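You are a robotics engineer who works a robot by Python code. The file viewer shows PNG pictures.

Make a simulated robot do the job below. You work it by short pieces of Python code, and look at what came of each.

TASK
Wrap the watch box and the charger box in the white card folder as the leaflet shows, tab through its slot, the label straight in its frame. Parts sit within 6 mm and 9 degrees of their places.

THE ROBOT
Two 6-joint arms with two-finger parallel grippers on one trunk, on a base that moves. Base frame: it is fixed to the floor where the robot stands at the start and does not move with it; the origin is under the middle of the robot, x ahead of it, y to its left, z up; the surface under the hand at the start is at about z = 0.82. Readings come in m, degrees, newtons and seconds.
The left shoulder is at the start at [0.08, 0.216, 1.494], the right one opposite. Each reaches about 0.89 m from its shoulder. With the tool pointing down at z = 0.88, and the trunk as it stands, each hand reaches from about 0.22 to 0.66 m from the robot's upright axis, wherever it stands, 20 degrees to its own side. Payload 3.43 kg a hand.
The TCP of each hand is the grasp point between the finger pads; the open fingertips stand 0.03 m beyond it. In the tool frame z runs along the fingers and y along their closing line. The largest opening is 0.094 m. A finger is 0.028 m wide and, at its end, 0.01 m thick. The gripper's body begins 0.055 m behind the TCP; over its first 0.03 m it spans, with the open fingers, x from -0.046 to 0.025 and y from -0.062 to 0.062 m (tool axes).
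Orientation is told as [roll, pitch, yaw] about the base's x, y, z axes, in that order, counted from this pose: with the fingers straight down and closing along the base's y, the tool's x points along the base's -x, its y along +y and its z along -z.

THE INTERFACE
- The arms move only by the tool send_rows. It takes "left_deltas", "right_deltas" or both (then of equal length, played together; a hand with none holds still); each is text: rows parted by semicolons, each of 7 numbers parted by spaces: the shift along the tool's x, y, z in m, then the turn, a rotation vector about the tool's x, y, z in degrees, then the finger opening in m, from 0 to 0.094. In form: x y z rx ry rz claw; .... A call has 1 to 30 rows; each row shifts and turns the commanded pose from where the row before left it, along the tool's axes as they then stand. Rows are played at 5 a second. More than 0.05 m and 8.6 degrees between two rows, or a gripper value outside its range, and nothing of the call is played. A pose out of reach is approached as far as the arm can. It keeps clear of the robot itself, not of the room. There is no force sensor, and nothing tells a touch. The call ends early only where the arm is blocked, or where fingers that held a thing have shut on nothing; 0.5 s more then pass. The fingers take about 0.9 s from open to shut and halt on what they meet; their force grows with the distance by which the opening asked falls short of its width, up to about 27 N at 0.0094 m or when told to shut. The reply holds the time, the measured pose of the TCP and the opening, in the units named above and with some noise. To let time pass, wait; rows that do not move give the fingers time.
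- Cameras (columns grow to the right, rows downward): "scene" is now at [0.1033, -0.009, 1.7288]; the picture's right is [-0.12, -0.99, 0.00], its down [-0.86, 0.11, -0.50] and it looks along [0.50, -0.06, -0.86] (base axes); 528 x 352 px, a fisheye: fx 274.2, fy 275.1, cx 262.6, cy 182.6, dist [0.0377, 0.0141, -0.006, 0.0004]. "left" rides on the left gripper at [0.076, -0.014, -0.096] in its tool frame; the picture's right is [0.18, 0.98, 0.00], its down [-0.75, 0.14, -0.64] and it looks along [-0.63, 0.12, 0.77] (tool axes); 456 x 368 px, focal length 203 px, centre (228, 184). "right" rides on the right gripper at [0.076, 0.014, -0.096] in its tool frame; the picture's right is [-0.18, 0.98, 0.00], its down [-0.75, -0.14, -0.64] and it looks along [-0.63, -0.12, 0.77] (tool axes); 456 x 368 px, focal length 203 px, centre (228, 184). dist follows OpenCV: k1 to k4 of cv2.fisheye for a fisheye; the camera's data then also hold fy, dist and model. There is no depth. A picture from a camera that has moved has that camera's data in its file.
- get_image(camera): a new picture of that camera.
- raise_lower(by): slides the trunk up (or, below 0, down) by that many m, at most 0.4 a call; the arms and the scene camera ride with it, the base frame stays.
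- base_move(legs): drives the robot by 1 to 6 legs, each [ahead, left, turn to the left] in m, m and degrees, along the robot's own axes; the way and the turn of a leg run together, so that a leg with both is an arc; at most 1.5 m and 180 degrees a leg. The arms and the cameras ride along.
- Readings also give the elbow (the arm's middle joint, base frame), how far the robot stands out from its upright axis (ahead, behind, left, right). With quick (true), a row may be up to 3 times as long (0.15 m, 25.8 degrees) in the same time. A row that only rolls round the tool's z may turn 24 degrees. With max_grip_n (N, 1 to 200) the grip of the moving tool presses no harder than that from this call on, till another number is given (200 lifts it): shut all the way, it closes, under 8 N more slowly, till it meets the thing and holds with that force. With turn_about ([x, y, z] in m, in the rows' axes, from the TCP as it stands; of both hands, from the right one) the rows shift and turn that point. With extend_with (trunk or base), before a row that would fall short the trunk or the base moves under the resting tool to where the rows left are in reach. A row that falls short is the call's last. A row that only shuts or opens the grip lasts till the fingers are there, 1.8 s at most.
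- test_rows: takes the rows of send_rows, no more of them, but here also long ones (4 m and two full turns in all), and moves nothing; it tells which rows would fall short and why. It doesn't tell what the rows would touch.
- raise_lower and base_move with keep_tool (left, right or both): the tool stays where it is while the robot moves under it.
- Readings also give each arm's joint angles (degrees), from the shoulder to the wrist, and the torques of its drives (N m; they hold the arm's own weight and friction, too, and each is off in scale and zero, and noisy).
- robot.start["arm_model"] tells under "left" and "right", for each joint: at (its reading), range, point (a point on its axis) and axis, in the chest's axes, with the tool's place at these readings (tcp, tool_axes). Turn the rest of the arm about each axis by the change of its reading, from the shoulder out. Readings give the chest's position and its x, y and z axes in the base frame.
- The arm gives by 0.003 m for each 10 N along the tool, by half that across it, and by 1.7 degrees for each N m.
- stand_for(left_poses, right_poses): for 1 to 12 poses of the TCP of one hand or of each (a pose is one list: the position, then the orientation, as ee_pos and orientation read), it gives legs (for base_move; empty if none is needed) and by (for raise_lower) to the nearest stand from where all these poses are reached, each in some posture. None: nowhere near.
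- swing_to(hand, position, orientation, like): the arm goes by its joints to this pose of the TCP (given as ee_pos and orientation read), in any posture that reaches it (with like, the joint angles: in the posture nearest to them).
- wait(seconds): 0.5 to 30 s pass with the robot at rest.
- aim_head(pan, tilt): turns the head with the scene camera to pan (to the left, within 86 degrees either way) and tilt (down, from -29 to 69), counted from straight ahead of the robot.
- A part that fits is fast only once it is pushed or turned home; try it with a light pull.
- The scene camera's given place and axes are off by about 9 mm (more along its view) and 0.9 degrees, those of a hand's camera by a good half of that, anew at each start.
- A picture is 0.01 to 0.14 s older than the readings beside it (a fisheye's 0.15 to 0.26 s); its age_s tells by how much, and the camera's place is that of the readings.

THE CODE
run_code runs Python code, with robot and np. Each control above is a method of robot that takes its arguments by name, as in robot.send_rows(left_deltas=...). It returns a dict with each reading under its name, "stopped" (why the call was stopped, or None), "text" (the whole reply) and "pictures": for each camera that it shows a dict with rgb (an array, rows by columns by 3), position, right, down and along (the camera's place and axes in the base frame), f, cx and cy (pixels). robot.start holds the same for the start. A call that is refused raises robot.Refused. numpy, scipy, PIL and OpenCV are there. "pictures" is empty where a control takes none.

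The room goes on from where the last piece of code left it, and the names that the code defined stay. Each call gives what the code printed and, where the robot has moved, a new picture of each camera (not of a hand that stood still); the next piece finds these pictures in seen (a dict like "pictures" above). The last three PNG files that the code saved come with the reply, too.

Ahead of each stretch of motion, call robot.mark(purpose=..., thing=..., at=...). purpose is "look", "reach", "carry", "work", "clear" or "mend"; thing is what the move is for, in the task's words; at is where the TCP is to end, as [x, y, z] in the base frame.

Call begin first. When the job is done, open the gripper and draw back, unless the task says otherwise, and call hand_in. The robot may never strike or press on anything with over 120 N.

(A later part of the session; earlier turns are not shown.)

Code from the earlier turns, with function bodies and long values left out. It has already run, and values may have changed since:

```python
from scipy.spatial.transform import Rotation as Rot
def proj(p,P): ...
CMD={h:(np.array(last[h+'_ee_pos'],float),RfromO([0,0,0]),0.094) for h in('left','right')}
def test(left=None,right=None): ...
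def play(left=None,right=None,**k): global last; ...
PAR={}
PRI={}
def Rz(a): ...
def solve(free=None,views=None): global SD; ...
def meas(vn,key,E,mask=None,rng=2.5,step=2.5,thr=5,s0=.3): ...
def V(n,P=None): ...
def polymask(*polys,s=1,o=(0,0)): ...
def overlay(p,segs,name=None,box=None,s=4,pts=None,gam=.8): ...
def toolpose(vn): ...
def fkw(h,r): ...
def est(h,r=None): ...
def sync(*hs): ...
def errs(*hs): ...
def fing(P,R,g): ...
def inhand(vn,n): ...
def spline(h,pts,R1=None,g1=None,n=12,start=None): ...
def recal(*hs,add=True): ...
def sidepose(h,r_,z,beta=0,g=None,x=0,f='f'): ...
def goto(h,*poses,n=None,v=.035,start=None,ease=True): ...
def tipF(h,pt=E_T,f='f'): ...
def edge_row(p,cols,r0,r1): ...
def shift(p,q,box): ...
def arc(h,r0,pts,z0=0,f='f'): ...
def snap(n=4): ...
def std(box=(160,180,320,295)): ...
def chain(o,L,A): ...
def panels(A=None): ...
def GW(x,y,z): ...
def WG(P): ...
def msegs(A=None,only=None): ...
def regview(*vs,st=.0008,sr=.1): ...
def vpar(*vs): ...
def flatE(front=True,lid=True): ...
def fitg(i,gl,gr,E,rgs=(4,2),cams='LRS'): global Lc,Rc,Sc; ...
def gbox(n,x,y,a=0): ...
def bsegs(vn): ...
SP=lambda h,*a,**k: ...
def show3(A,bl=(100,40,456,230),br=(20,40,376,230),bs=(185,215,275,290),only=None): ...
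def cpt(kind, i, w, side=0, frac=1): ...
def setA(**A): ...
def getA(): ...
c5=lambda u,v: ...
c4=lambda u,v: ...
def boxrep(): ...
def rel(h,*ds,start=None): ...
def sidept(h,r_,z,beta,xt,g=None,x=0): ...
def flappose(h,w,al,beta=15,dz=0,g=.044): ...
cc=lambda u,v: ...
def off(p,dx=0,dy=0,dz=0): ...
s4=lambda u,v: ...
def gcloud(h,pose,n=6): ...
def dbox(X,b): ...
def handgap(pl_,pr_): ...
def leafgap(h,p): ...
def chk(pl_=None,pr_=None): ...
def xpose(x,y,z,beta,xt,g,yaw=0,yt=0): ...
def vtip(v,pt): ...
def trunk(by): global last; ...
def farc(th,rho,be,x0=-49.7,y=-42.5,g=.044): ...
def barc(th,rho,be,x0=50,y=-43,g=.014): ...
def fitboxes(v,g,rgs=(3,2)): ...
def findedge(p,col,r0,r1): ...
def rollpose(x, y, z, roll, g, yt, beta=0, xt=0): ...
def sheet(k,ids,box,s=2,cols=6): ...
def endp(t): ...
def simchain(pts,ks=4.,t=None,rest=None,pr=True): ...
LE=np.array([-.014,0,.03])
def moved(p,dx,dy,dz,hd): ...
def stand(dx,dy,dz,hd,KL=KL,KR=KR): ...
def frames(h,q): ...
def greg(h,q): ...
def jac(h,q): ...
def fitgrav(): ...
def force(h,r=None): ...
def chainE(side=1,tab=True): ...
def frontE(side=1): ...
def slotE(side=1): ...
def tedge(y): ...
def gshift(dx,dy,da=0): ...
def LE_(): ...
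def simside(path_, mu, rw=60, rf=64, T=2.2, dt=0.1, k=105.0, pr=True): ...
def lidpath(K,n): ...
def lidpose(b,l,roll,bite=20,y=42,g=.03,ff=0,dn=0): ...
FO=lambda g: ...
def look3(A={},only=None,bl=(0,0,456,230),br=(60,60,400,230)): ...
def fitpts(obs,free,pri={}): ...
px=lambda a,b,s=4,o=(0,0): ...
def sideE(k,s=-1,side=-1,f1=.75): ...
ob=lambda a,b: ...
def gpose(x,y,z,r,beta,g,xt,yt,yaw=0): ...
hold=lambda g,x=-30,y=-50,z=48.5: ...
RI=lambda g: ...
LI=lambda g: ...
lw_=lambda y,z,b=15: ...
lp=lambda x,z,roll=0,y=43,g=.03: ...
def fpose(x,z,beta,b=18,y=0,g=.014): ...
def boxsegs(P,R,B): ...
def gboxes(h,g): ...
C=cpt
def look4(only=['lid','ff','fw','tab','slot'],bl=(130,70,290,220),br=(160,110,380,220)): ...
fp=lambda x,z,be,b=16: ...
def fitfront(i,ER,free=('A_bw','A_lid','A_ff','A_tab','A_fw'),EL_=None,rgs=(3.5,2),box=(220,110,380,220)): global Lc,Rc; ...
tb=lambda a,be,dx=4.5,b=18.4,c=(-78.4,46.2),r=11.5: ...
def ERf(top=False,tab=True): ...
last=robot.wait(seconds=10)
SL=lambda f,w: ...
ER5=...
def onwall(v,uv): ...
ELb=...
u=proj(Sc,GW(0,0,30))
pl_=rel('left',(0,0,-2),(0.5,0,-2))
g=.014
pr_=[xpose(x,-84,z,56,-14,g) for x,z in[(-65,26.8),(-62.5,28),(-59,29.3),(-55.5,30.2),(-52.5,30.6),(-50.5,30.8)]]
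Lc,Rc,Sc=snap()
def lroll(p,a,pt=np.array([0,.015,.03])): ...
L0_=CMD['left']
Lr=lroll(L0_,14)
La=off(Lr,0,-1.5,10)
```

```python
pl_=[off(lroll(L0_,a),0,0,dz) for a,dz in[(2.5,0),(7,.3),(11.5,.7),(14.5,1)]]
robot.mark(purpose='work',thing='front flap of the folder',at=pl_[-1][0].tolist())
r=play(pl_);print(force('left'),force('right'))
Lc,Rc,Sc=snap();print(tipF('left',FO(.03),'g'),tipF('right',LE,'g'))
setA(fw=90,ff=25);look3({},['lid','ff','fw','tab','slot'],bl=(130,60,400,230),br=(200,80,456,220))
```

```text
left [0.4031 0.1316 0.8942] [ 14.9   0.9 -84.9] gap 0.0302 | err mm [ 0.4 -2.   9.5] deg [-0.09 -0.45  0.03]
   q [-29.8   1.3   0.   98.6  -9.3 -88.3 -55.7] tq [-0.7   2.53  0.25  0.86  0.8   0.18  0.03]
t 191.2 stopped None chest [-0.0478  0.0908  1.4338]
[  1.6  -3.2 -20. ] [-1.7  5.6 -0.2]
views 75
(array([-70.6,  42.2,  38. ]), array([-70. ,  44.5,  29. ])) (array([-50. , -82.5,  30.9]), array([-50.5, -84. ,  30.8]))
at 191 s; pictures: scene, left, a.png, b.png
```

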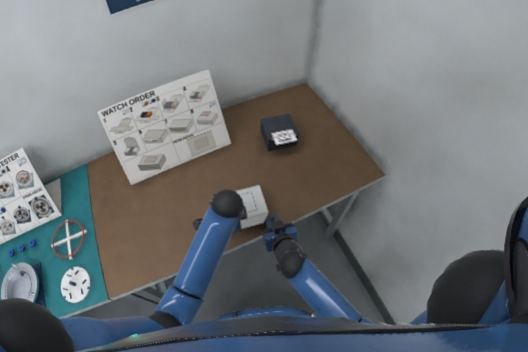

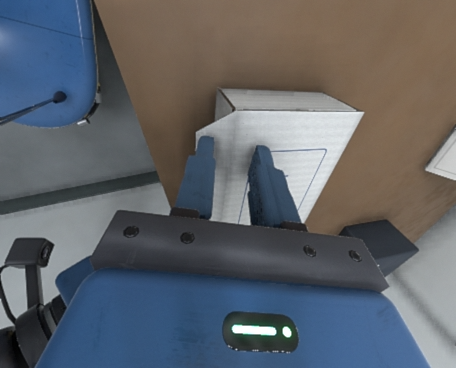

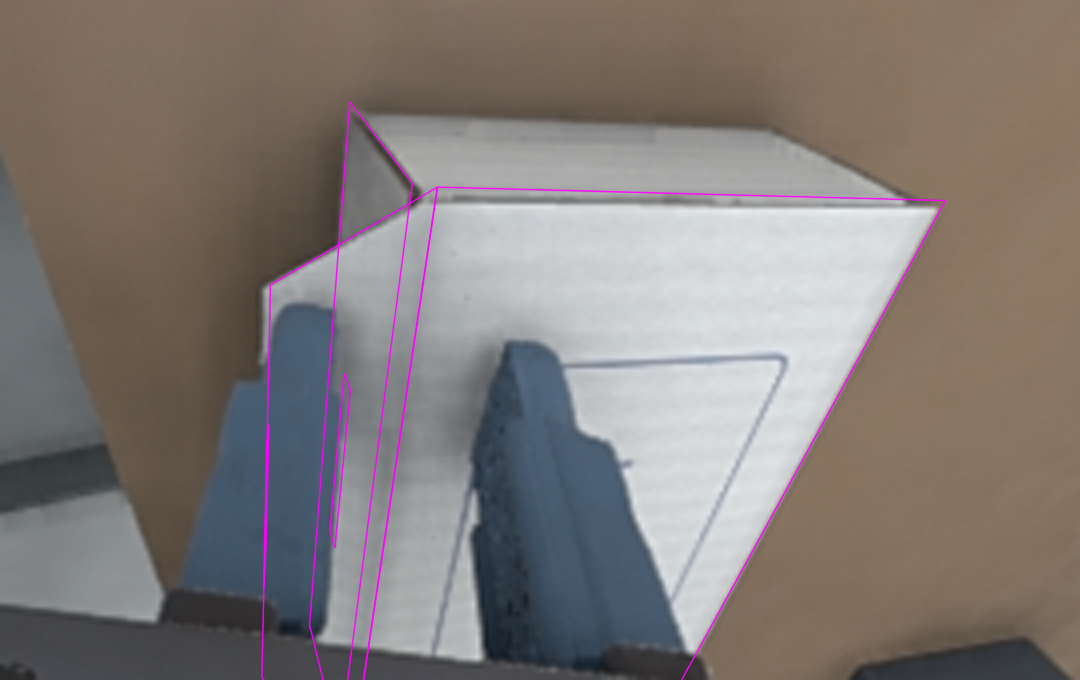

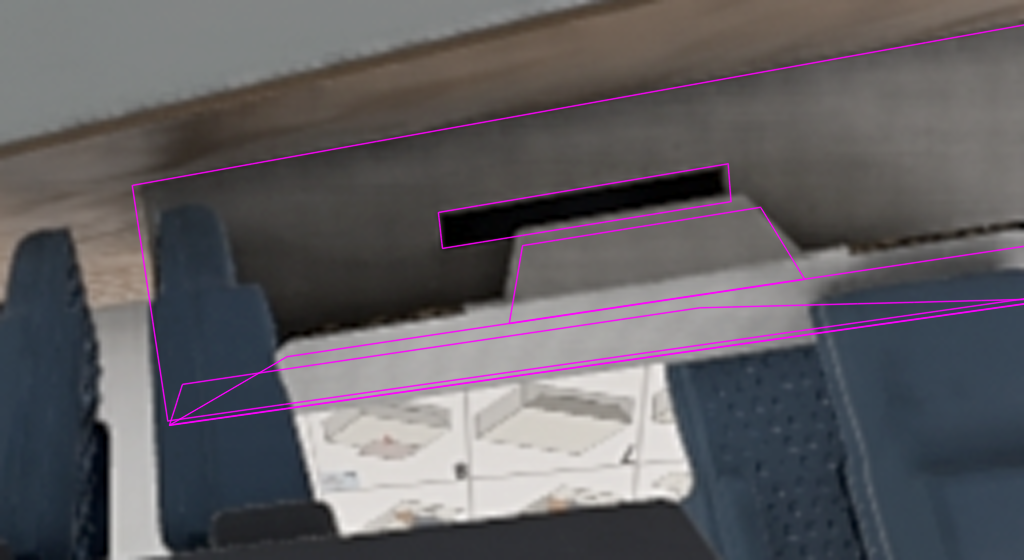

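```python
def desc(E):
    for a,b in E:
        f=lambda F:{n:c.cell_contents for n,c in zip(F.__code__.co_freevars,F.__closure__) if n in('kind','i','w','side','frac')}
        print(list(f(a).values()),list(f(b).values()))
desc(ELb); print(); desc(ER5)
overlay(Rc,[],'b.png',(240,100,420,200),8,gam=.6);overlay(Lc,[],'a.png',(180,75,380,175),7)
```

```text
[0, 1, 'b', -1, 77.4] [1, 1, 'b', -1, 77.4]
[1, 0, 'b', -1, 77.4] [1, 0, 'b', -1, -20]
[0, 2, 'b', -1, 77.4] [1, 2, 'b', -1, 56]
[1, 2, 'b', -1, 56] [1, 2, 'b', -1, 38]
[0, 0, 'l', -1, -49] [0, 0, 'l', -1, 49]

[1, 3, 'b', -1, 17.5] [1, 3, 'b', -1, -17.5]
[0, 3, 'b', -1, 21.5] [1, 3, 'b', -1, 17.5]
[0, 3, 'b', -1, -21.5] [1, 3, 'b', -1, -17.5]
[0.05, 0, 'f', -1, 77.4] [0.3, 0, 'f', -1, 77.4]
[0, 0, 'f', -1, 75] [0, 0, 'f', -1, -60]
[0.46222222222222226, 0, 'f', -1, 23] [0.46222222222222226, 0, 'f', -1, -23]
[0.31777777777777777, 0, 'f', -1, 24] [0.46222222222222226, 0, 'f', -1, 24]
[0.31777777777777777, 0, 'f', -1, -24] [0.46222222222222226, 0, 'f', -1, -24]
[1, 0, 'f', -1, 70] [1, 0, 'f', -1, 25]
[1, 0, 'f', -1, -55] [1, 0, 'f', -1, -25]
[1, 2, 'b', -1, -30] [1, 2, 'b', -1, -55]
at 191 s; pictures: b.png, a.png
```

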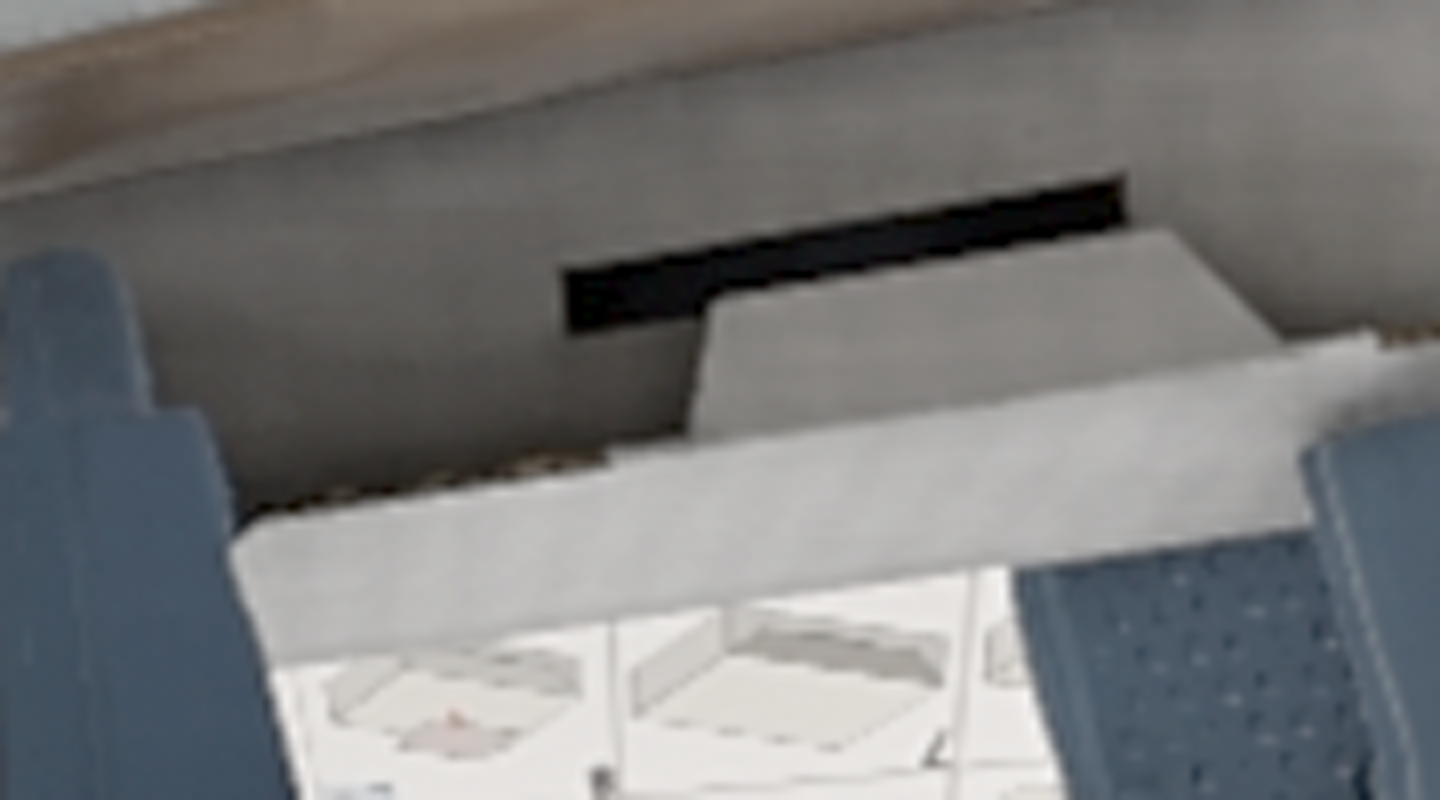

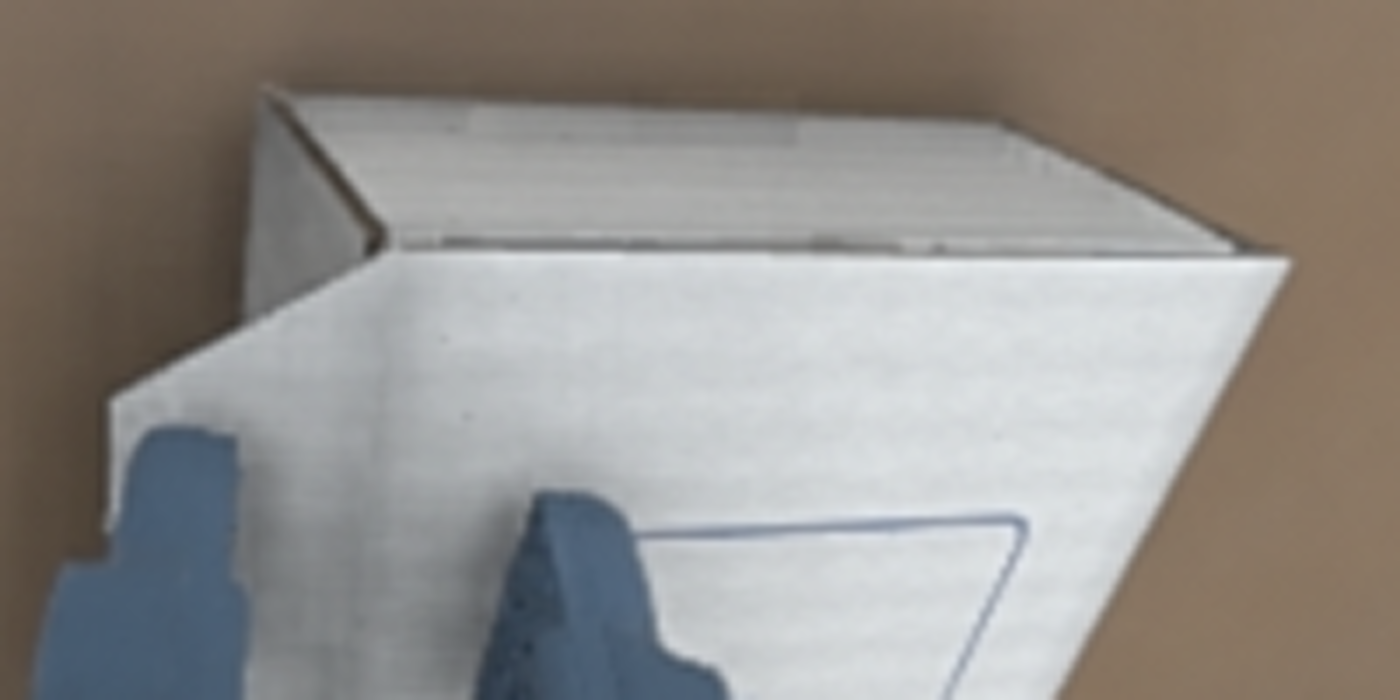

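```python
setA(ff=29,fw=91)
CRE=[(C('b',1,-60,-1),C('b',1,20,-1))]
ER6=ER5[:3]+[ER5[4],ER5[6],ER5[7],ER5[10]]+CRE+[(C('f',0,22,-1,14.5/45),C('f',0,-22,-1,14.5/45))]
ELc=ELb+[(C('f',0,77.4,-1,.1),C('f',0,77.4,-1,.9))]
for k,s in(('gx',.002),('gy',.002),('ga',.01)): PRI[k]=(PAR[k],s)
g0=[PAR[k] for k in('gx','gy','ga')]
fitfront(75,ER6,('A_bw','A_lid','A_ff','A_tab','A_fw','gx','gy','ga'),ELc,box=(240,100,420,200))
print((np.array([PAR[k] for k in('gx','gy','ga')])-g0)*[1000,1000,57.3],[round(PAR[k]*1000,1) for k in vpar('L75','R75')])
```

```text
cost 63.7 n 360
cost 51.6 n 354
{'lw': 90.0, 'lf': 90.0, 'rw': 90.0, 'rf': 90.0, 'fw': 93.6, 'bw': 86.1, 'lid': 93.9, 'ff': 33.7, 'tab': 83.0}
crease [-50.5   0.   47.3] flap end [-73.3   0.   32. ] tab tip [-67.5  -9.   21.4] L [-71.8  42.5  38.2] R [-50.4 -81.8  31. ]
tab tip in right tool [ 4.6 72.6 20.6]
[ 1.0072 -0.1809  0.2622] [np.float64(-0.3), np.float64(-0.2), np.float64(-0.3), np.float64(0.3), np.float64(0.5), np.float64(-0.2), np.float64(-0.3), np.float64(-0.2), np.float64(0.2), np.float64(-0.3), np.float64(-1.0), np.float64(-0.6)]
at 191 s; pictures: a.png, b.png
```

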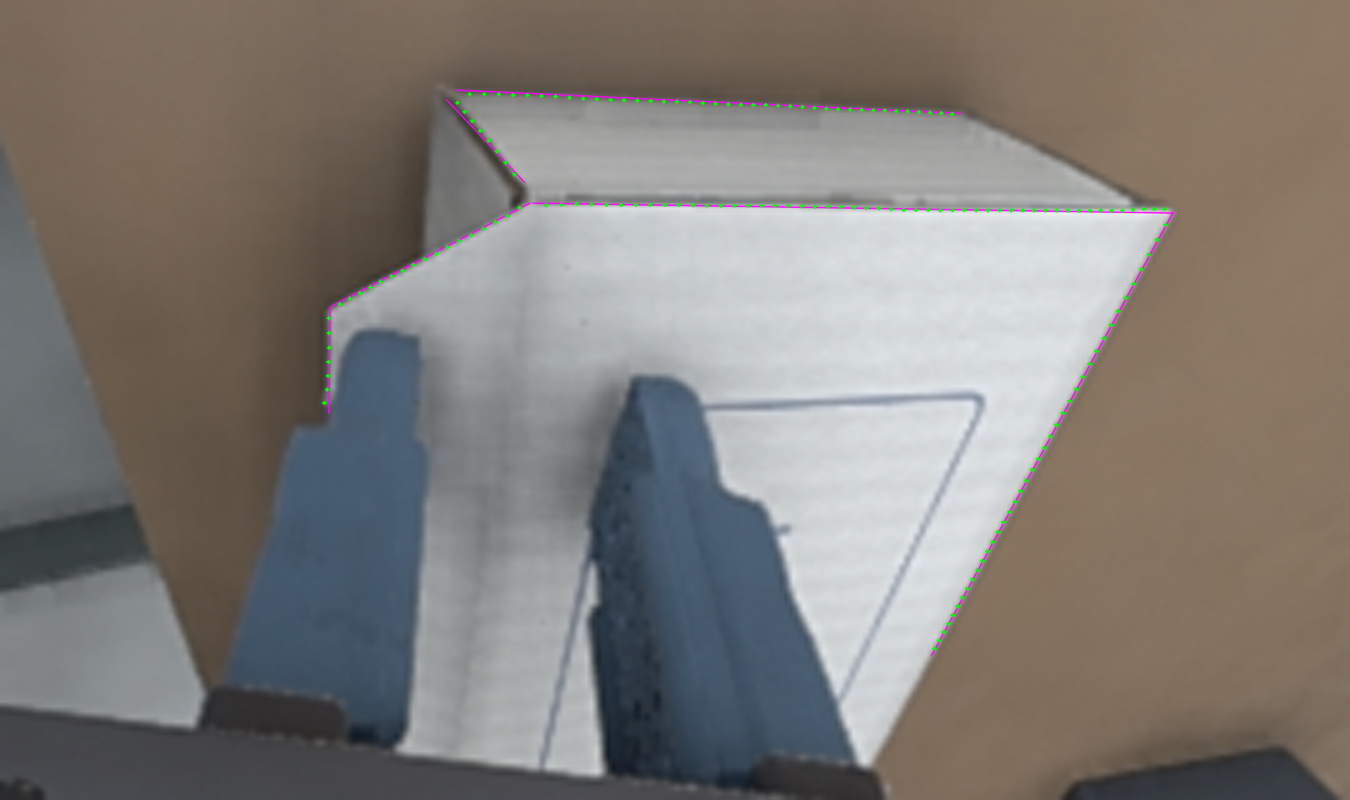

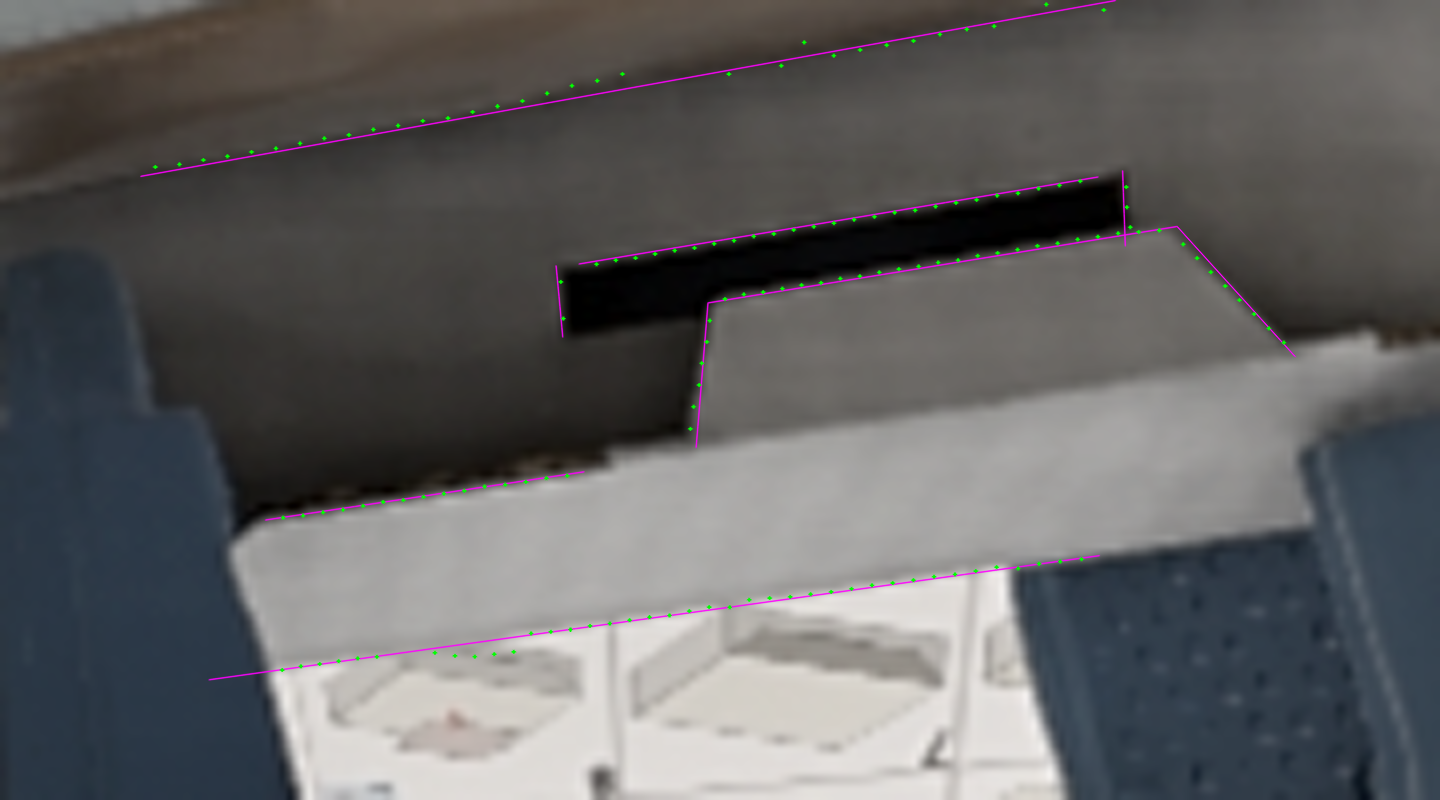

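```python
rp=lambda x,z,beta=50,y=-16,g=.04:xpose(x,y,z,beta,-14,g)
way=[rp(-56,30.8,56,-84,.014),rp(-66,31.5,56,-84,.014),rp(-77,36,55,-80,.014),rp(-83,42,53.5,-66,.04),rp(-84,45,52,-46,.04),rp(-82,45.5,51,-28,.04),rp(-78,44,50,-19,.04),rp(-74.5,42,50,-16,.04)]
La=(est('left')[0],est('left')[1],.03)
print([handgap(La,p) for p in way])
robot.mark(purpose='reach',thing='front flap of the folder',at=way[-1][0].tolist())
r=play(None,way);print(force('left'),force('right'))
Lc,Rc,Sc=snap();print(tipF('left',FO(.03),'g'),tipF('right',LE,'g'))
look3({},['lid','ff','fw','tab','slot'],bl=(130,60,400,230),br=(140,80,400,220))
```

```text
[47, 51, 47, 35, 20, 15, 10, 8]
right [0.3592 0.068  0.8704] [ -0.1 -50.    9.1] gap 0.04 | err mm [-1.4  1.4 -0.6] deg [-0.06 -0.01 -0.3 ]
   q [-44.6 -17.    0.   99.9 -38.1 -45.6  53.2] tq [ 0.7   4.09 -0.53  7.65 -0.35  0.65 -0.15]
t 193.3 stopped None chest [-0.0475  0.0907  1.4338]
[  2.1  -2.6 -20.1] [-4.6  3.7  1. ]
views 76
(array([-71.6,  42.7,  37.8]), array([-70.7,  45.1,  29. ])) (array([-75.6, -14.8,  41.3]), array([-74.5, -16. ,  42. ]))
at 193 s; pictures: scene, right, a.png, b.png
```

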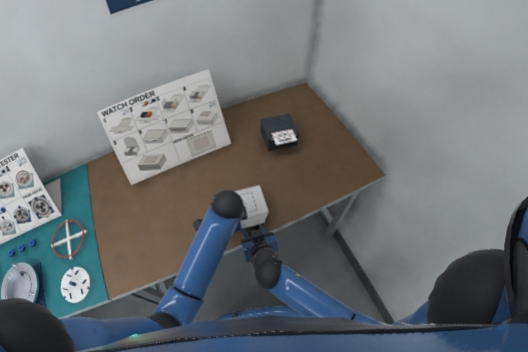

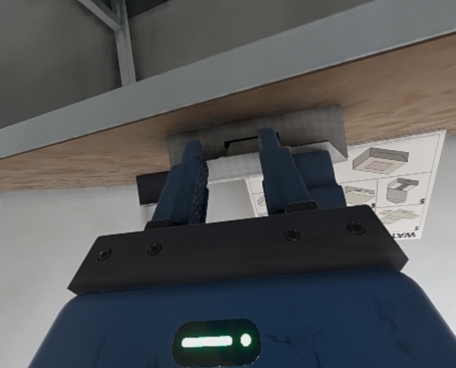

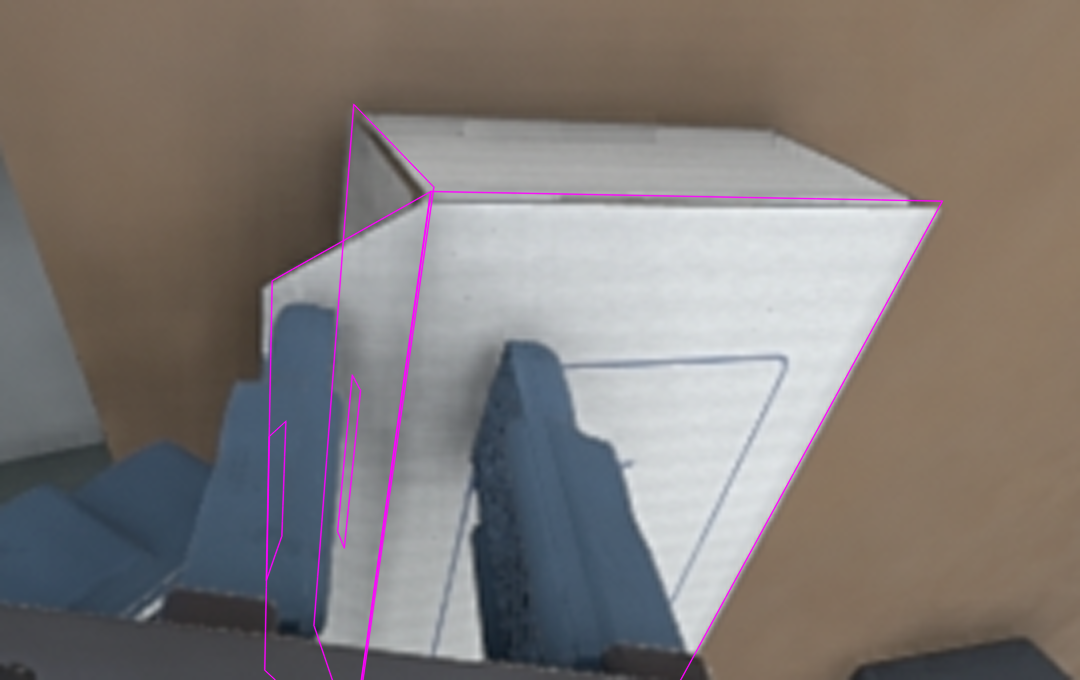

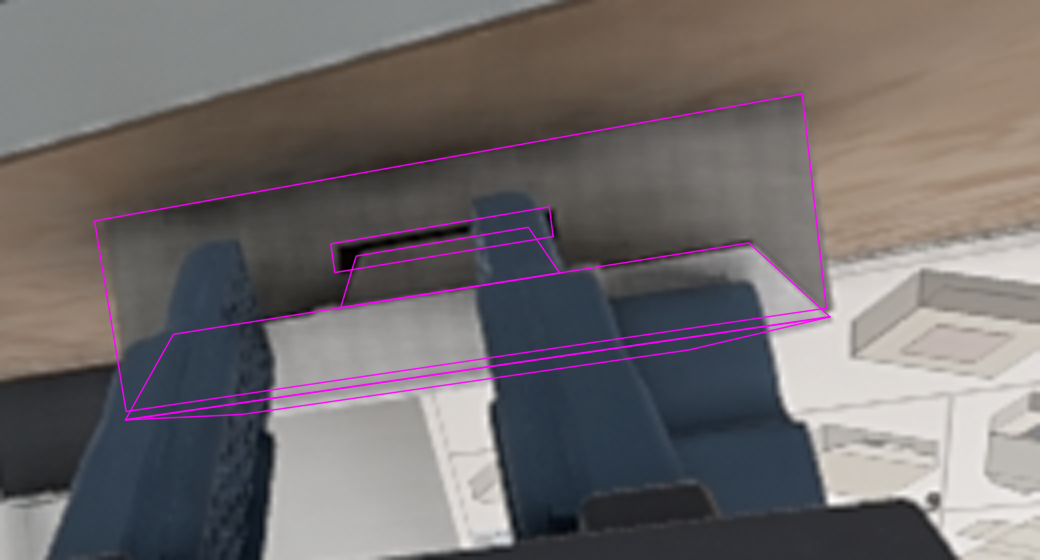

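```python
way=[rp(-71.5,40.6),rp(-68.3,38.2),rp(-66,35),rp(-64.3,32.6),rp(-63.3,31.3)]
robot.mark(purpose='work',thing='front flap of the folder',at=way[-1][0].tolist())
r=play(rel('left',(0,-.4,1),(0,-.4,1),(0,-.4,1),(0,-.4,1)),way);print(force('left'),force('right'))
Lc,Rc,Sc=snap();print(tipF('left',FO(.03),'g'),tipF('right',LE,'g'))
setA(ff=50,fw=91);look3({},['lid','ff','fw','tab','slot'],bl=(130,60,400,230),br=(140,80,400,220));overlay(Rc,[],'c.png',(190,115,310,200),10,gam=.6);
```

```text
left [0.4014 0.1311 0.8931] [ 15.    0.8 -84.8] gap 0.0307 | err mm [-1.5 -0.9  4.4] deg [-0.18 -0.55  0.13]
   q [-29.9   1.1   0.   98.8  -9.2 -88.1 -55.5] tq [-0.15  6.7   0.39  3.61  0.56  0.56 -0.13]
right [0.3708 0.0712 0.8613] [  0.1 -50.2   9.2] gap 0.04 | err mm [-0.8  2.8  1. ] deg [ 0.1  -0.19 -0.04]
   q [-43.1 -15.4   0.   96.8 -38.2 -43.3  53. ] tq [ 1.05  5.15 -0.83  5.74 -0.3   0.4  -0.01]
t 194.5 stopped None chest [-0.0479  0.0911  1.4338]
[  1.7  -3.4 -12.2] [ 1.1  3.4 -5.2]
views 77
(array([-72.5,  43.1,  37.6]), array([-70.7,  43.5,  33. ])) (array([-64.6, -14.3,  32. ]), array([-63.3, -16. ,  31.3]))
at 195 s; pictures: scene, right, a.png, b.png, c.png
```

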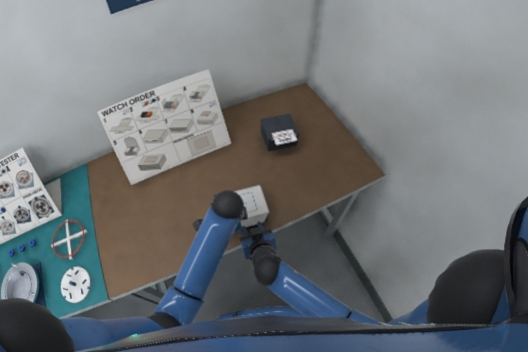

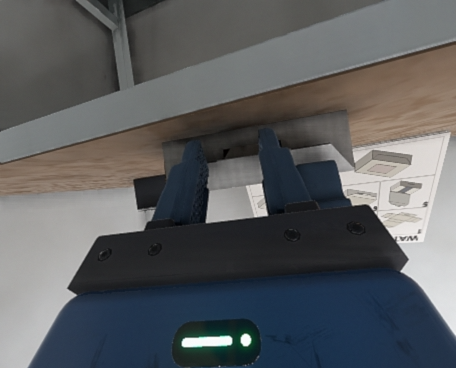

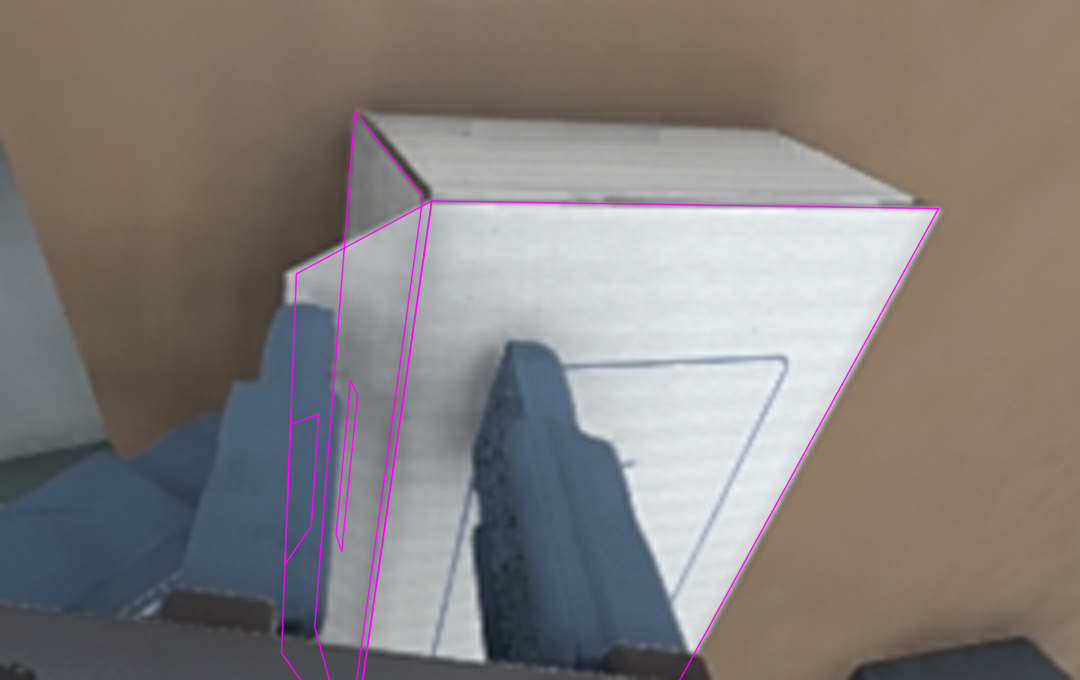

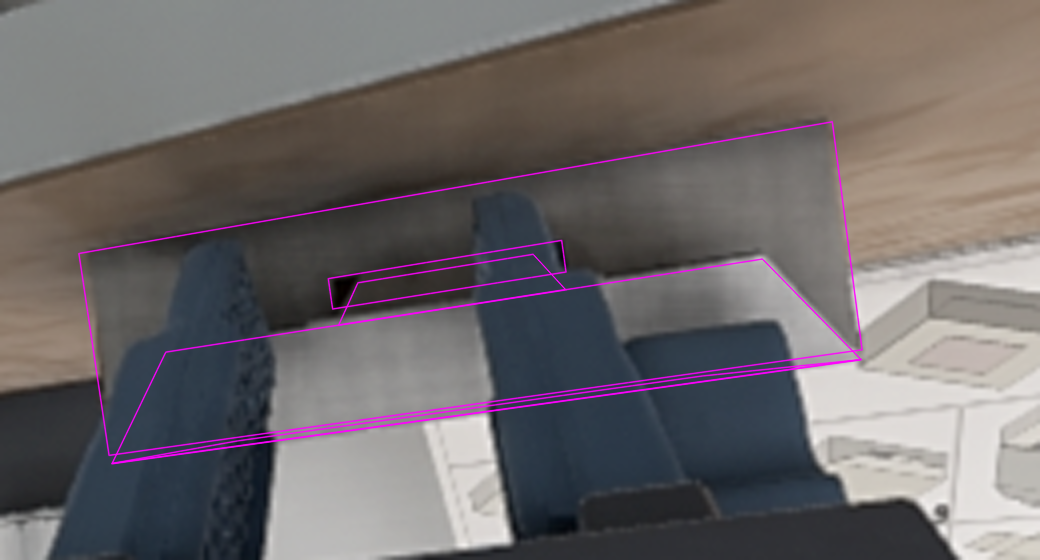

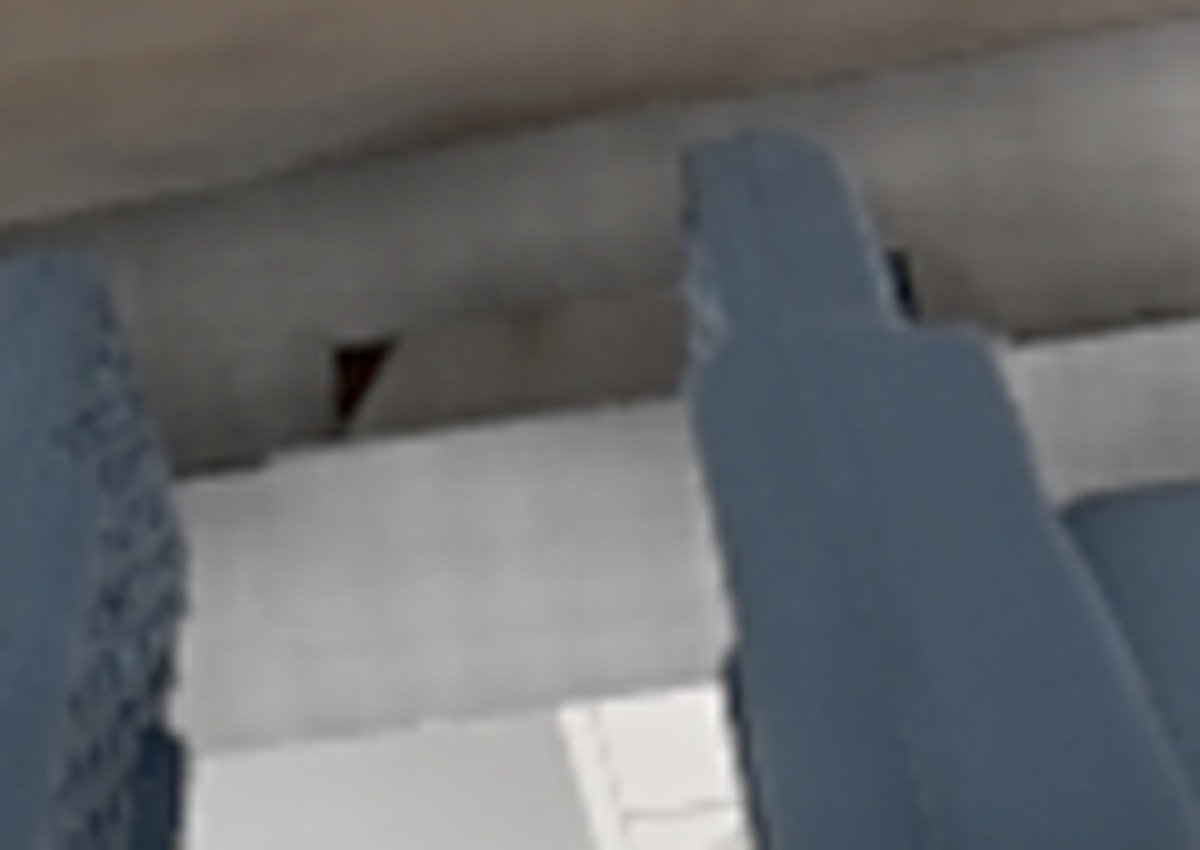

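```python
Lb=lp(66,30,10,-15);Lb2=lp(57,30,10,-15)
test(left=[lp(0,62,12,30),Lb]);print(handgap(Lb2,CMD['right']))
pl_=rel('left',(0,0,3),(0,0,4),(1,0,4))
robot.mark(purpose='reach',thing='back wall of the folder',at=Lb2[0].tolist())
r=play(pl_);print(force('left'),force('right'))
Lc,Rc,Sc=snap();print(tipF('left',FO(.03),'g'),tipF('right',LE,'g'))
look3({},['lid','ff','fw','tab','slot'],bl=(130,60,400,230),br=(140,80,400,220))
```

```text
every row is in reach
108
left [0.4043 0.1312 0.8995] [ 14.4   0.9 -84.9] gap 0.0305 | err mm [ 0.4 -0.9 -0.2] deg [-0.14  0.05  0.04]
   q [-29.6   1.5   0.   99.6  -8.9 -89.8 -56.1] tq [ 0.69  9.83  0.27  7.71 -0.24  0.27 -0.06]
t 196.2 stopped None chest [-0.0448  0.0901  1.4347]
[-0.6  0.1  1.1] [-1.1  2.4 -3.1]
views 78
(array([-70.2,  42.9,  43.8]), array([-69.7,  43.5,  44. ])) (array([-62.9, -15.6,  31.2]), array([-63.3, -16. ,  31.3]))
at 196 s; pictures: scene, left, a.png, b.png
```

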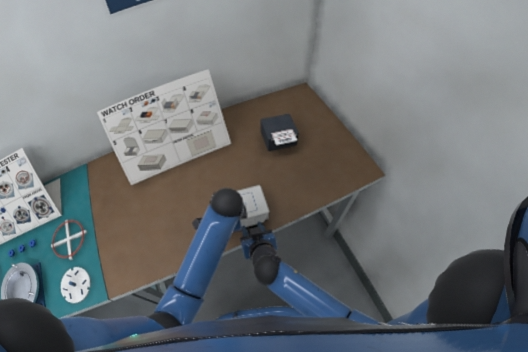

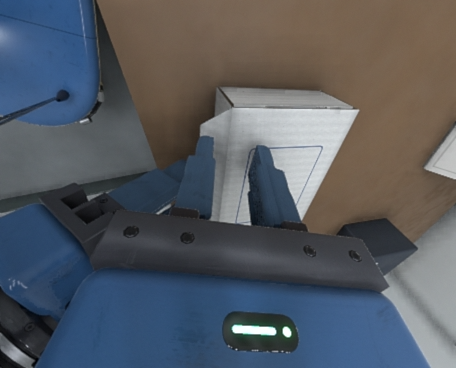

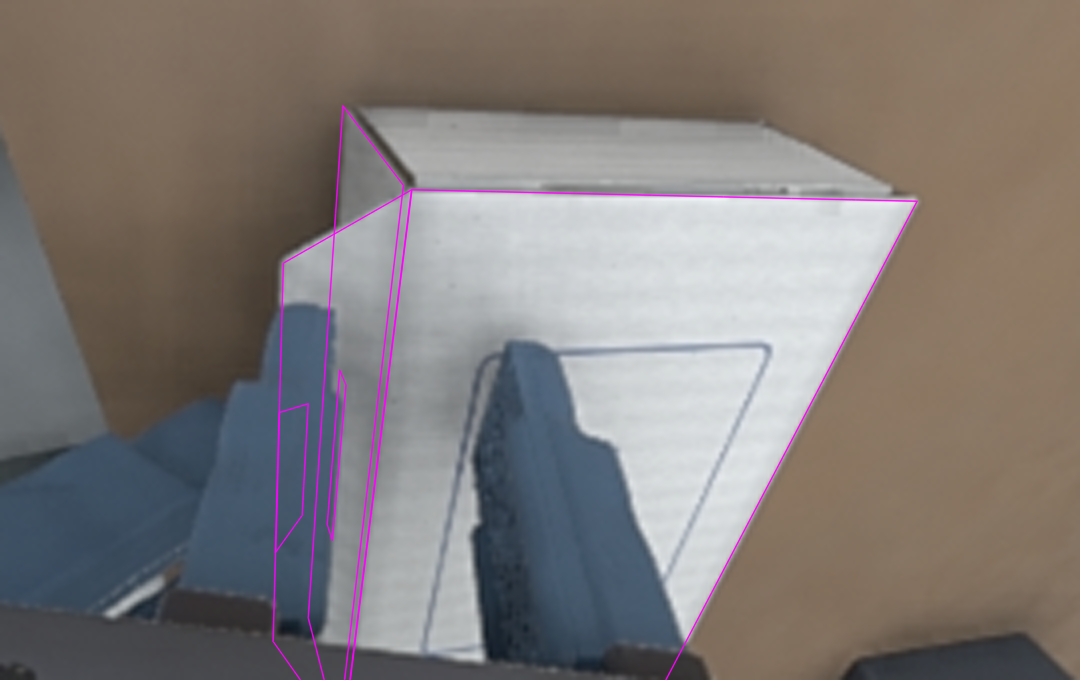

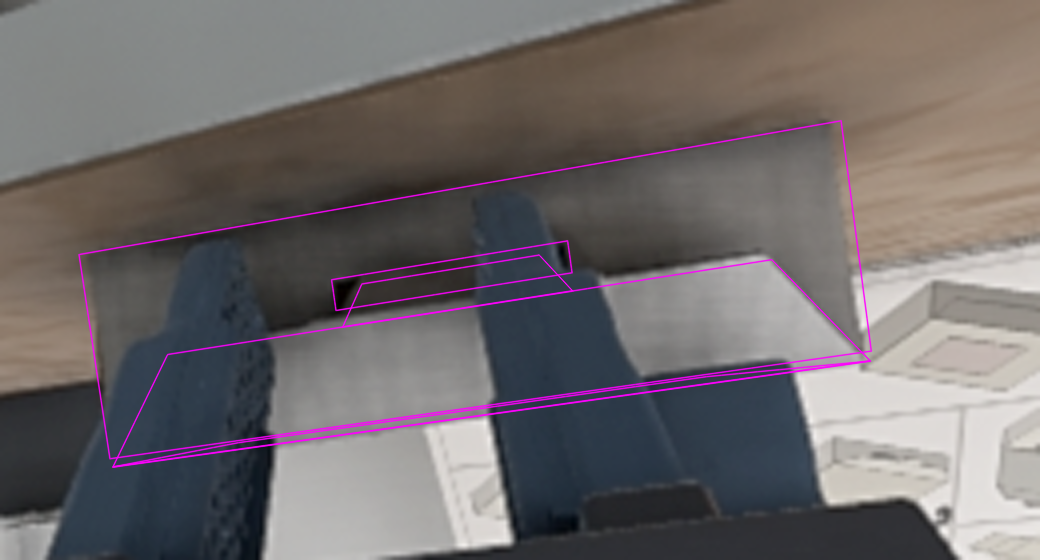

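```python
keys=[lp(-62,56,14,43),lp(-30,63,13,38),lp(20,64,12,15),lp(57,59,11,-7),lp(66,44,10,-14),lp(63,30,10,-15)]
pl_=spline('left',[k[0] for k in keys],keys[-1][1],.03,n=12)
print([WG(p[0]+p[1]@FO(.03)).round().tolist() for p in pl_]);print([handgap(p,CMD['right']) for p in pl_])
r=play(pl_);print(force('left'),force('right'))
Lc,Rc,Sc=snap();print(tipF('left',FO(.03),'g'),tipF('right',LE,'g'))
look3({},['lid','ff','fw','tab','slot','bw'],bl=(0,0,300,240),br=(140,80,400,220))
```

```text
[[-66.0, 44.0, 51.0], [-60.0, 45.0, 58.0], [-48.0, 43.0, 62.0], [-30.0, 39.0, 63.0], [-11.0, 32.0, 64.0], [9.0, 22.0, 64.0], [28.0, 11.0, 64.0], [46.0, 0.0, 64.0], [59.0, -8.0, 57.0], [66.0, -13.0, 47.0], [66.0, -15.0, 38.0], [63.0, -15.0, 30.0]]
[14, 20, 29, 40, 56, 74, 94, 112, 123, 125, 120, 113]
left [0.546  0.0975 0.8838] [ 10.   -0.1 -80.9] gap 0.0305 | err mm [-0.8 -0.7 -0.5] deg [-0.1  -0.02 -0.22]
   q [-24.1  28.5   0.   59.4  -5.6 -79.7 -55.9] tq [-0.1  17.25  0.26  7.5  -0.15  0.23 -0.05]
t 199.0 stopped None chest [-0.0446  0.09    1.4347]
[-0.6 -0.1  1.4] [-3.2  2.7 -1.9]
views 79
(array([ 62.2, -16.5,  29.7]), array([ 63., -15.,  30.])) (array([-62.5, -15.6,  31.1]), array([-63.3, -16. ,  31.3]))
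at 199 s; pictures: scene, left, a.png, b.png
```

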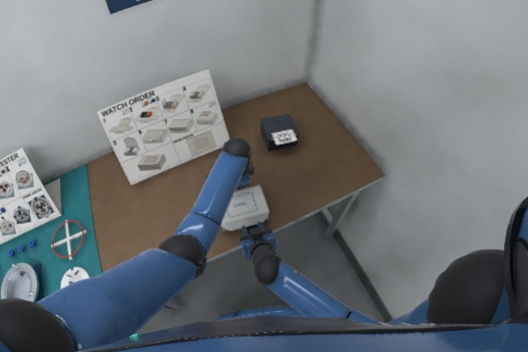

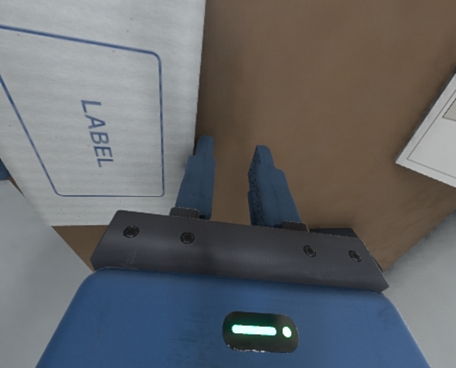

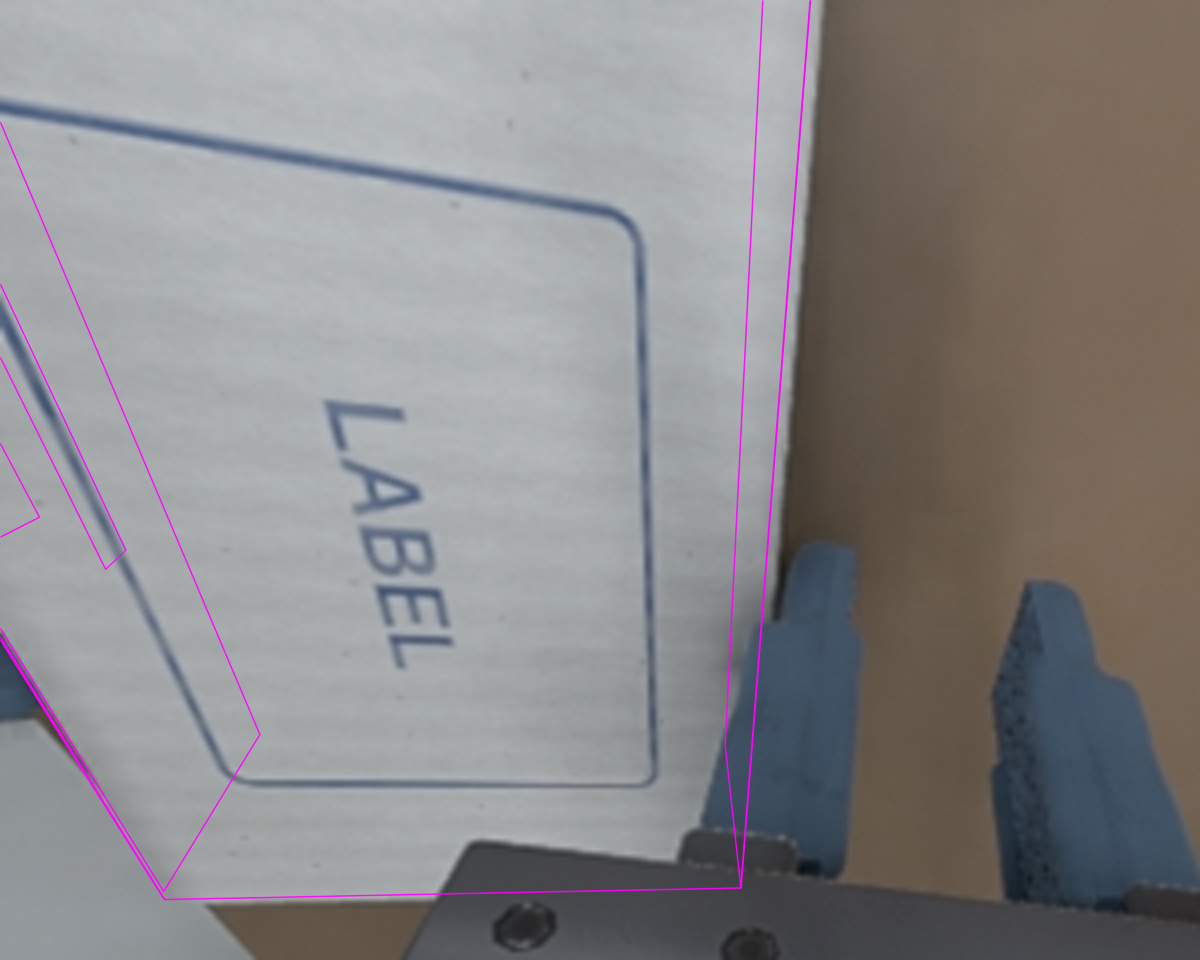

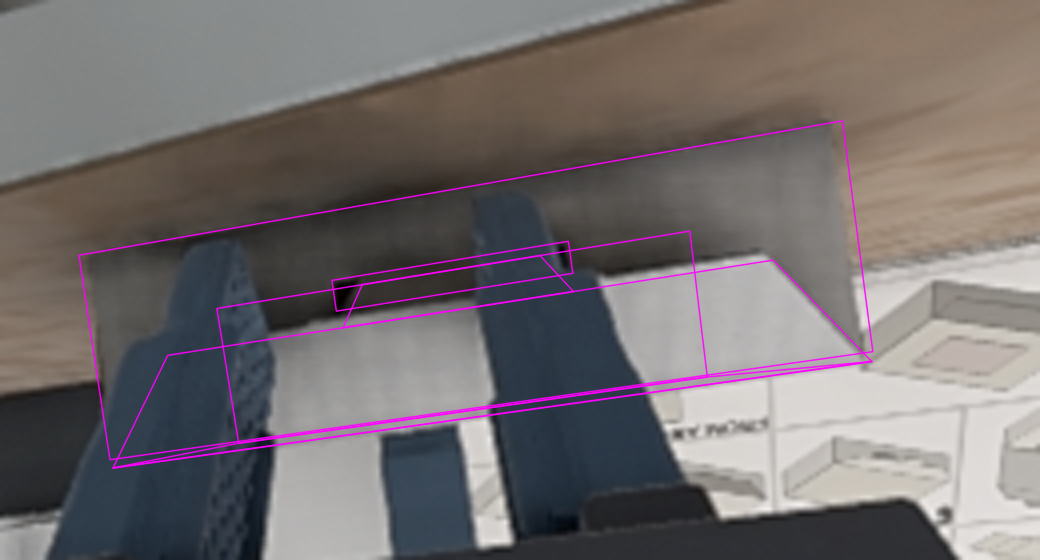

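```python
ELd=[(C('b',1,35,-1,0),C('b',1,-8,-1,0)),(C('b',1,-77.4,-1,.6),C('b',1,-77.4,-1,.9))]
sl=lambda y,s:C('f',0,y,-1,s/45)
ER7=[(C('b',3,-21.5,-1,0),C('b',3,-17.5,-1)),(sl(-24,14.3),sl(-24,20.8)),(sl(24,14.3),sl(24,20.8)),(sl(70,0),sl(25,0)),(sl(-20,0),sl(-70,0)),(sl(77.4,2),sl(77.4,42)),(sl(-77.4,2),sl(-77.4,22)),
 (C('b',2,-30,-1),C('b',2,-36,-1)),(C('b',2,30,-1),C('b',2,55,-1)),(C('b',2,77.4,-1,0),C('b',2,56,-1)),(C('b',1,-38,-1),C('b',1,3,-1))]
gshift(1.5,0);setA(ff=51)
def fit2(i,ER,EL_,free=('A_bw','A_lid','A_ff','A_fw','gx','gy','ga'),box=(150,100,370,205),rgs=(3,2)):
    global Lc,Rc
    for k,s in(('gx',.002),('gy',.002),('ga',.02)): PRI[k]=(PAR[k],s)
    g0=[PAR[k] for k in('gx','gy','ga')];l,r=f'L{i}',f'R{i}';regview(l,r)
    for rg in rgs:
        a=meas(l,'g',EL_,None,rg);b=meas(r,'g',ER,None,rg,step=1.5);solve(list(free)+vpar(l,r),[l,r])
    Lc,Rc=V(l),V(r);print(getA(),'dg',((np.array([PAR[k] for k in('gx','gy','ga')])-g0)*[1000,1000,57.3]).round(1))
    print('back',WG(C('b',0,0,-1)(PAR)).round(1),'crease',WG(C('b',1,0)(PAR)).round(1),'flap end',WG(C('b',2,0)(PAR)).round(1),'tab tip',WG(C('b',3,-9)(PAR)).round(1),'L',vtip(l,FO(.03)),'R',vtip(r,LE))
    overlay(Lc,EL_,'a.png',(0,0,300,240),4,a);overlay(Rc,ER,'b.png',box,7,b,gam=.6)
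print({k:(np.degrees(v[0]).round(1),np.degrees(v[1]).round(1)) for k,v in PRI.items() if k.startswith('A_')})
fit2(79,ER7,ELd)
```

```text
{'A_lw': (np.float64(0.0), np.float64(573.0)), 'A_lf': (np.float64(0.0), np.float64(573.0)), 'A_rw': (np.float64(0.0), np.float64(573.0)), 'A_rf': (np.float64(0.0), np.float64(573.0)), 'A_fw': (np.float64(0.0), np.float64(573.0)), 'A_bw': (np.float64(0.0), np.float64(573.0)), 'A_lid': (np.float64(0.0), np.float64(573.0)), 'A_ff': (np.float64(0.0), np.float64(573.0)), 'A_tab': (np.float64(0.0), np.float64(573.0))}
cost 67.5 n 258
cost 48.6 n 255
{'lw': 90.0, 'lf': 90.0, 'rw': 90.0, 'rf': 90.0, 'fw': 87.2, 'bw': 89.8, 'lid': 90.1, 'ff': 54.8, 'tab': 83.0} dg [ 2.2 -0.3  0.2]
back [52.1 -0.  47.9] crease [-53.6   0.   47.7] flap end [-69.2   0.   25.3] tab tip [-60.   -9.   17.5] L [ 57.8 -16.5  29.7] R [-65.4 -14.8  31.7]
at 199 s; pictures: a.png, b.png
```

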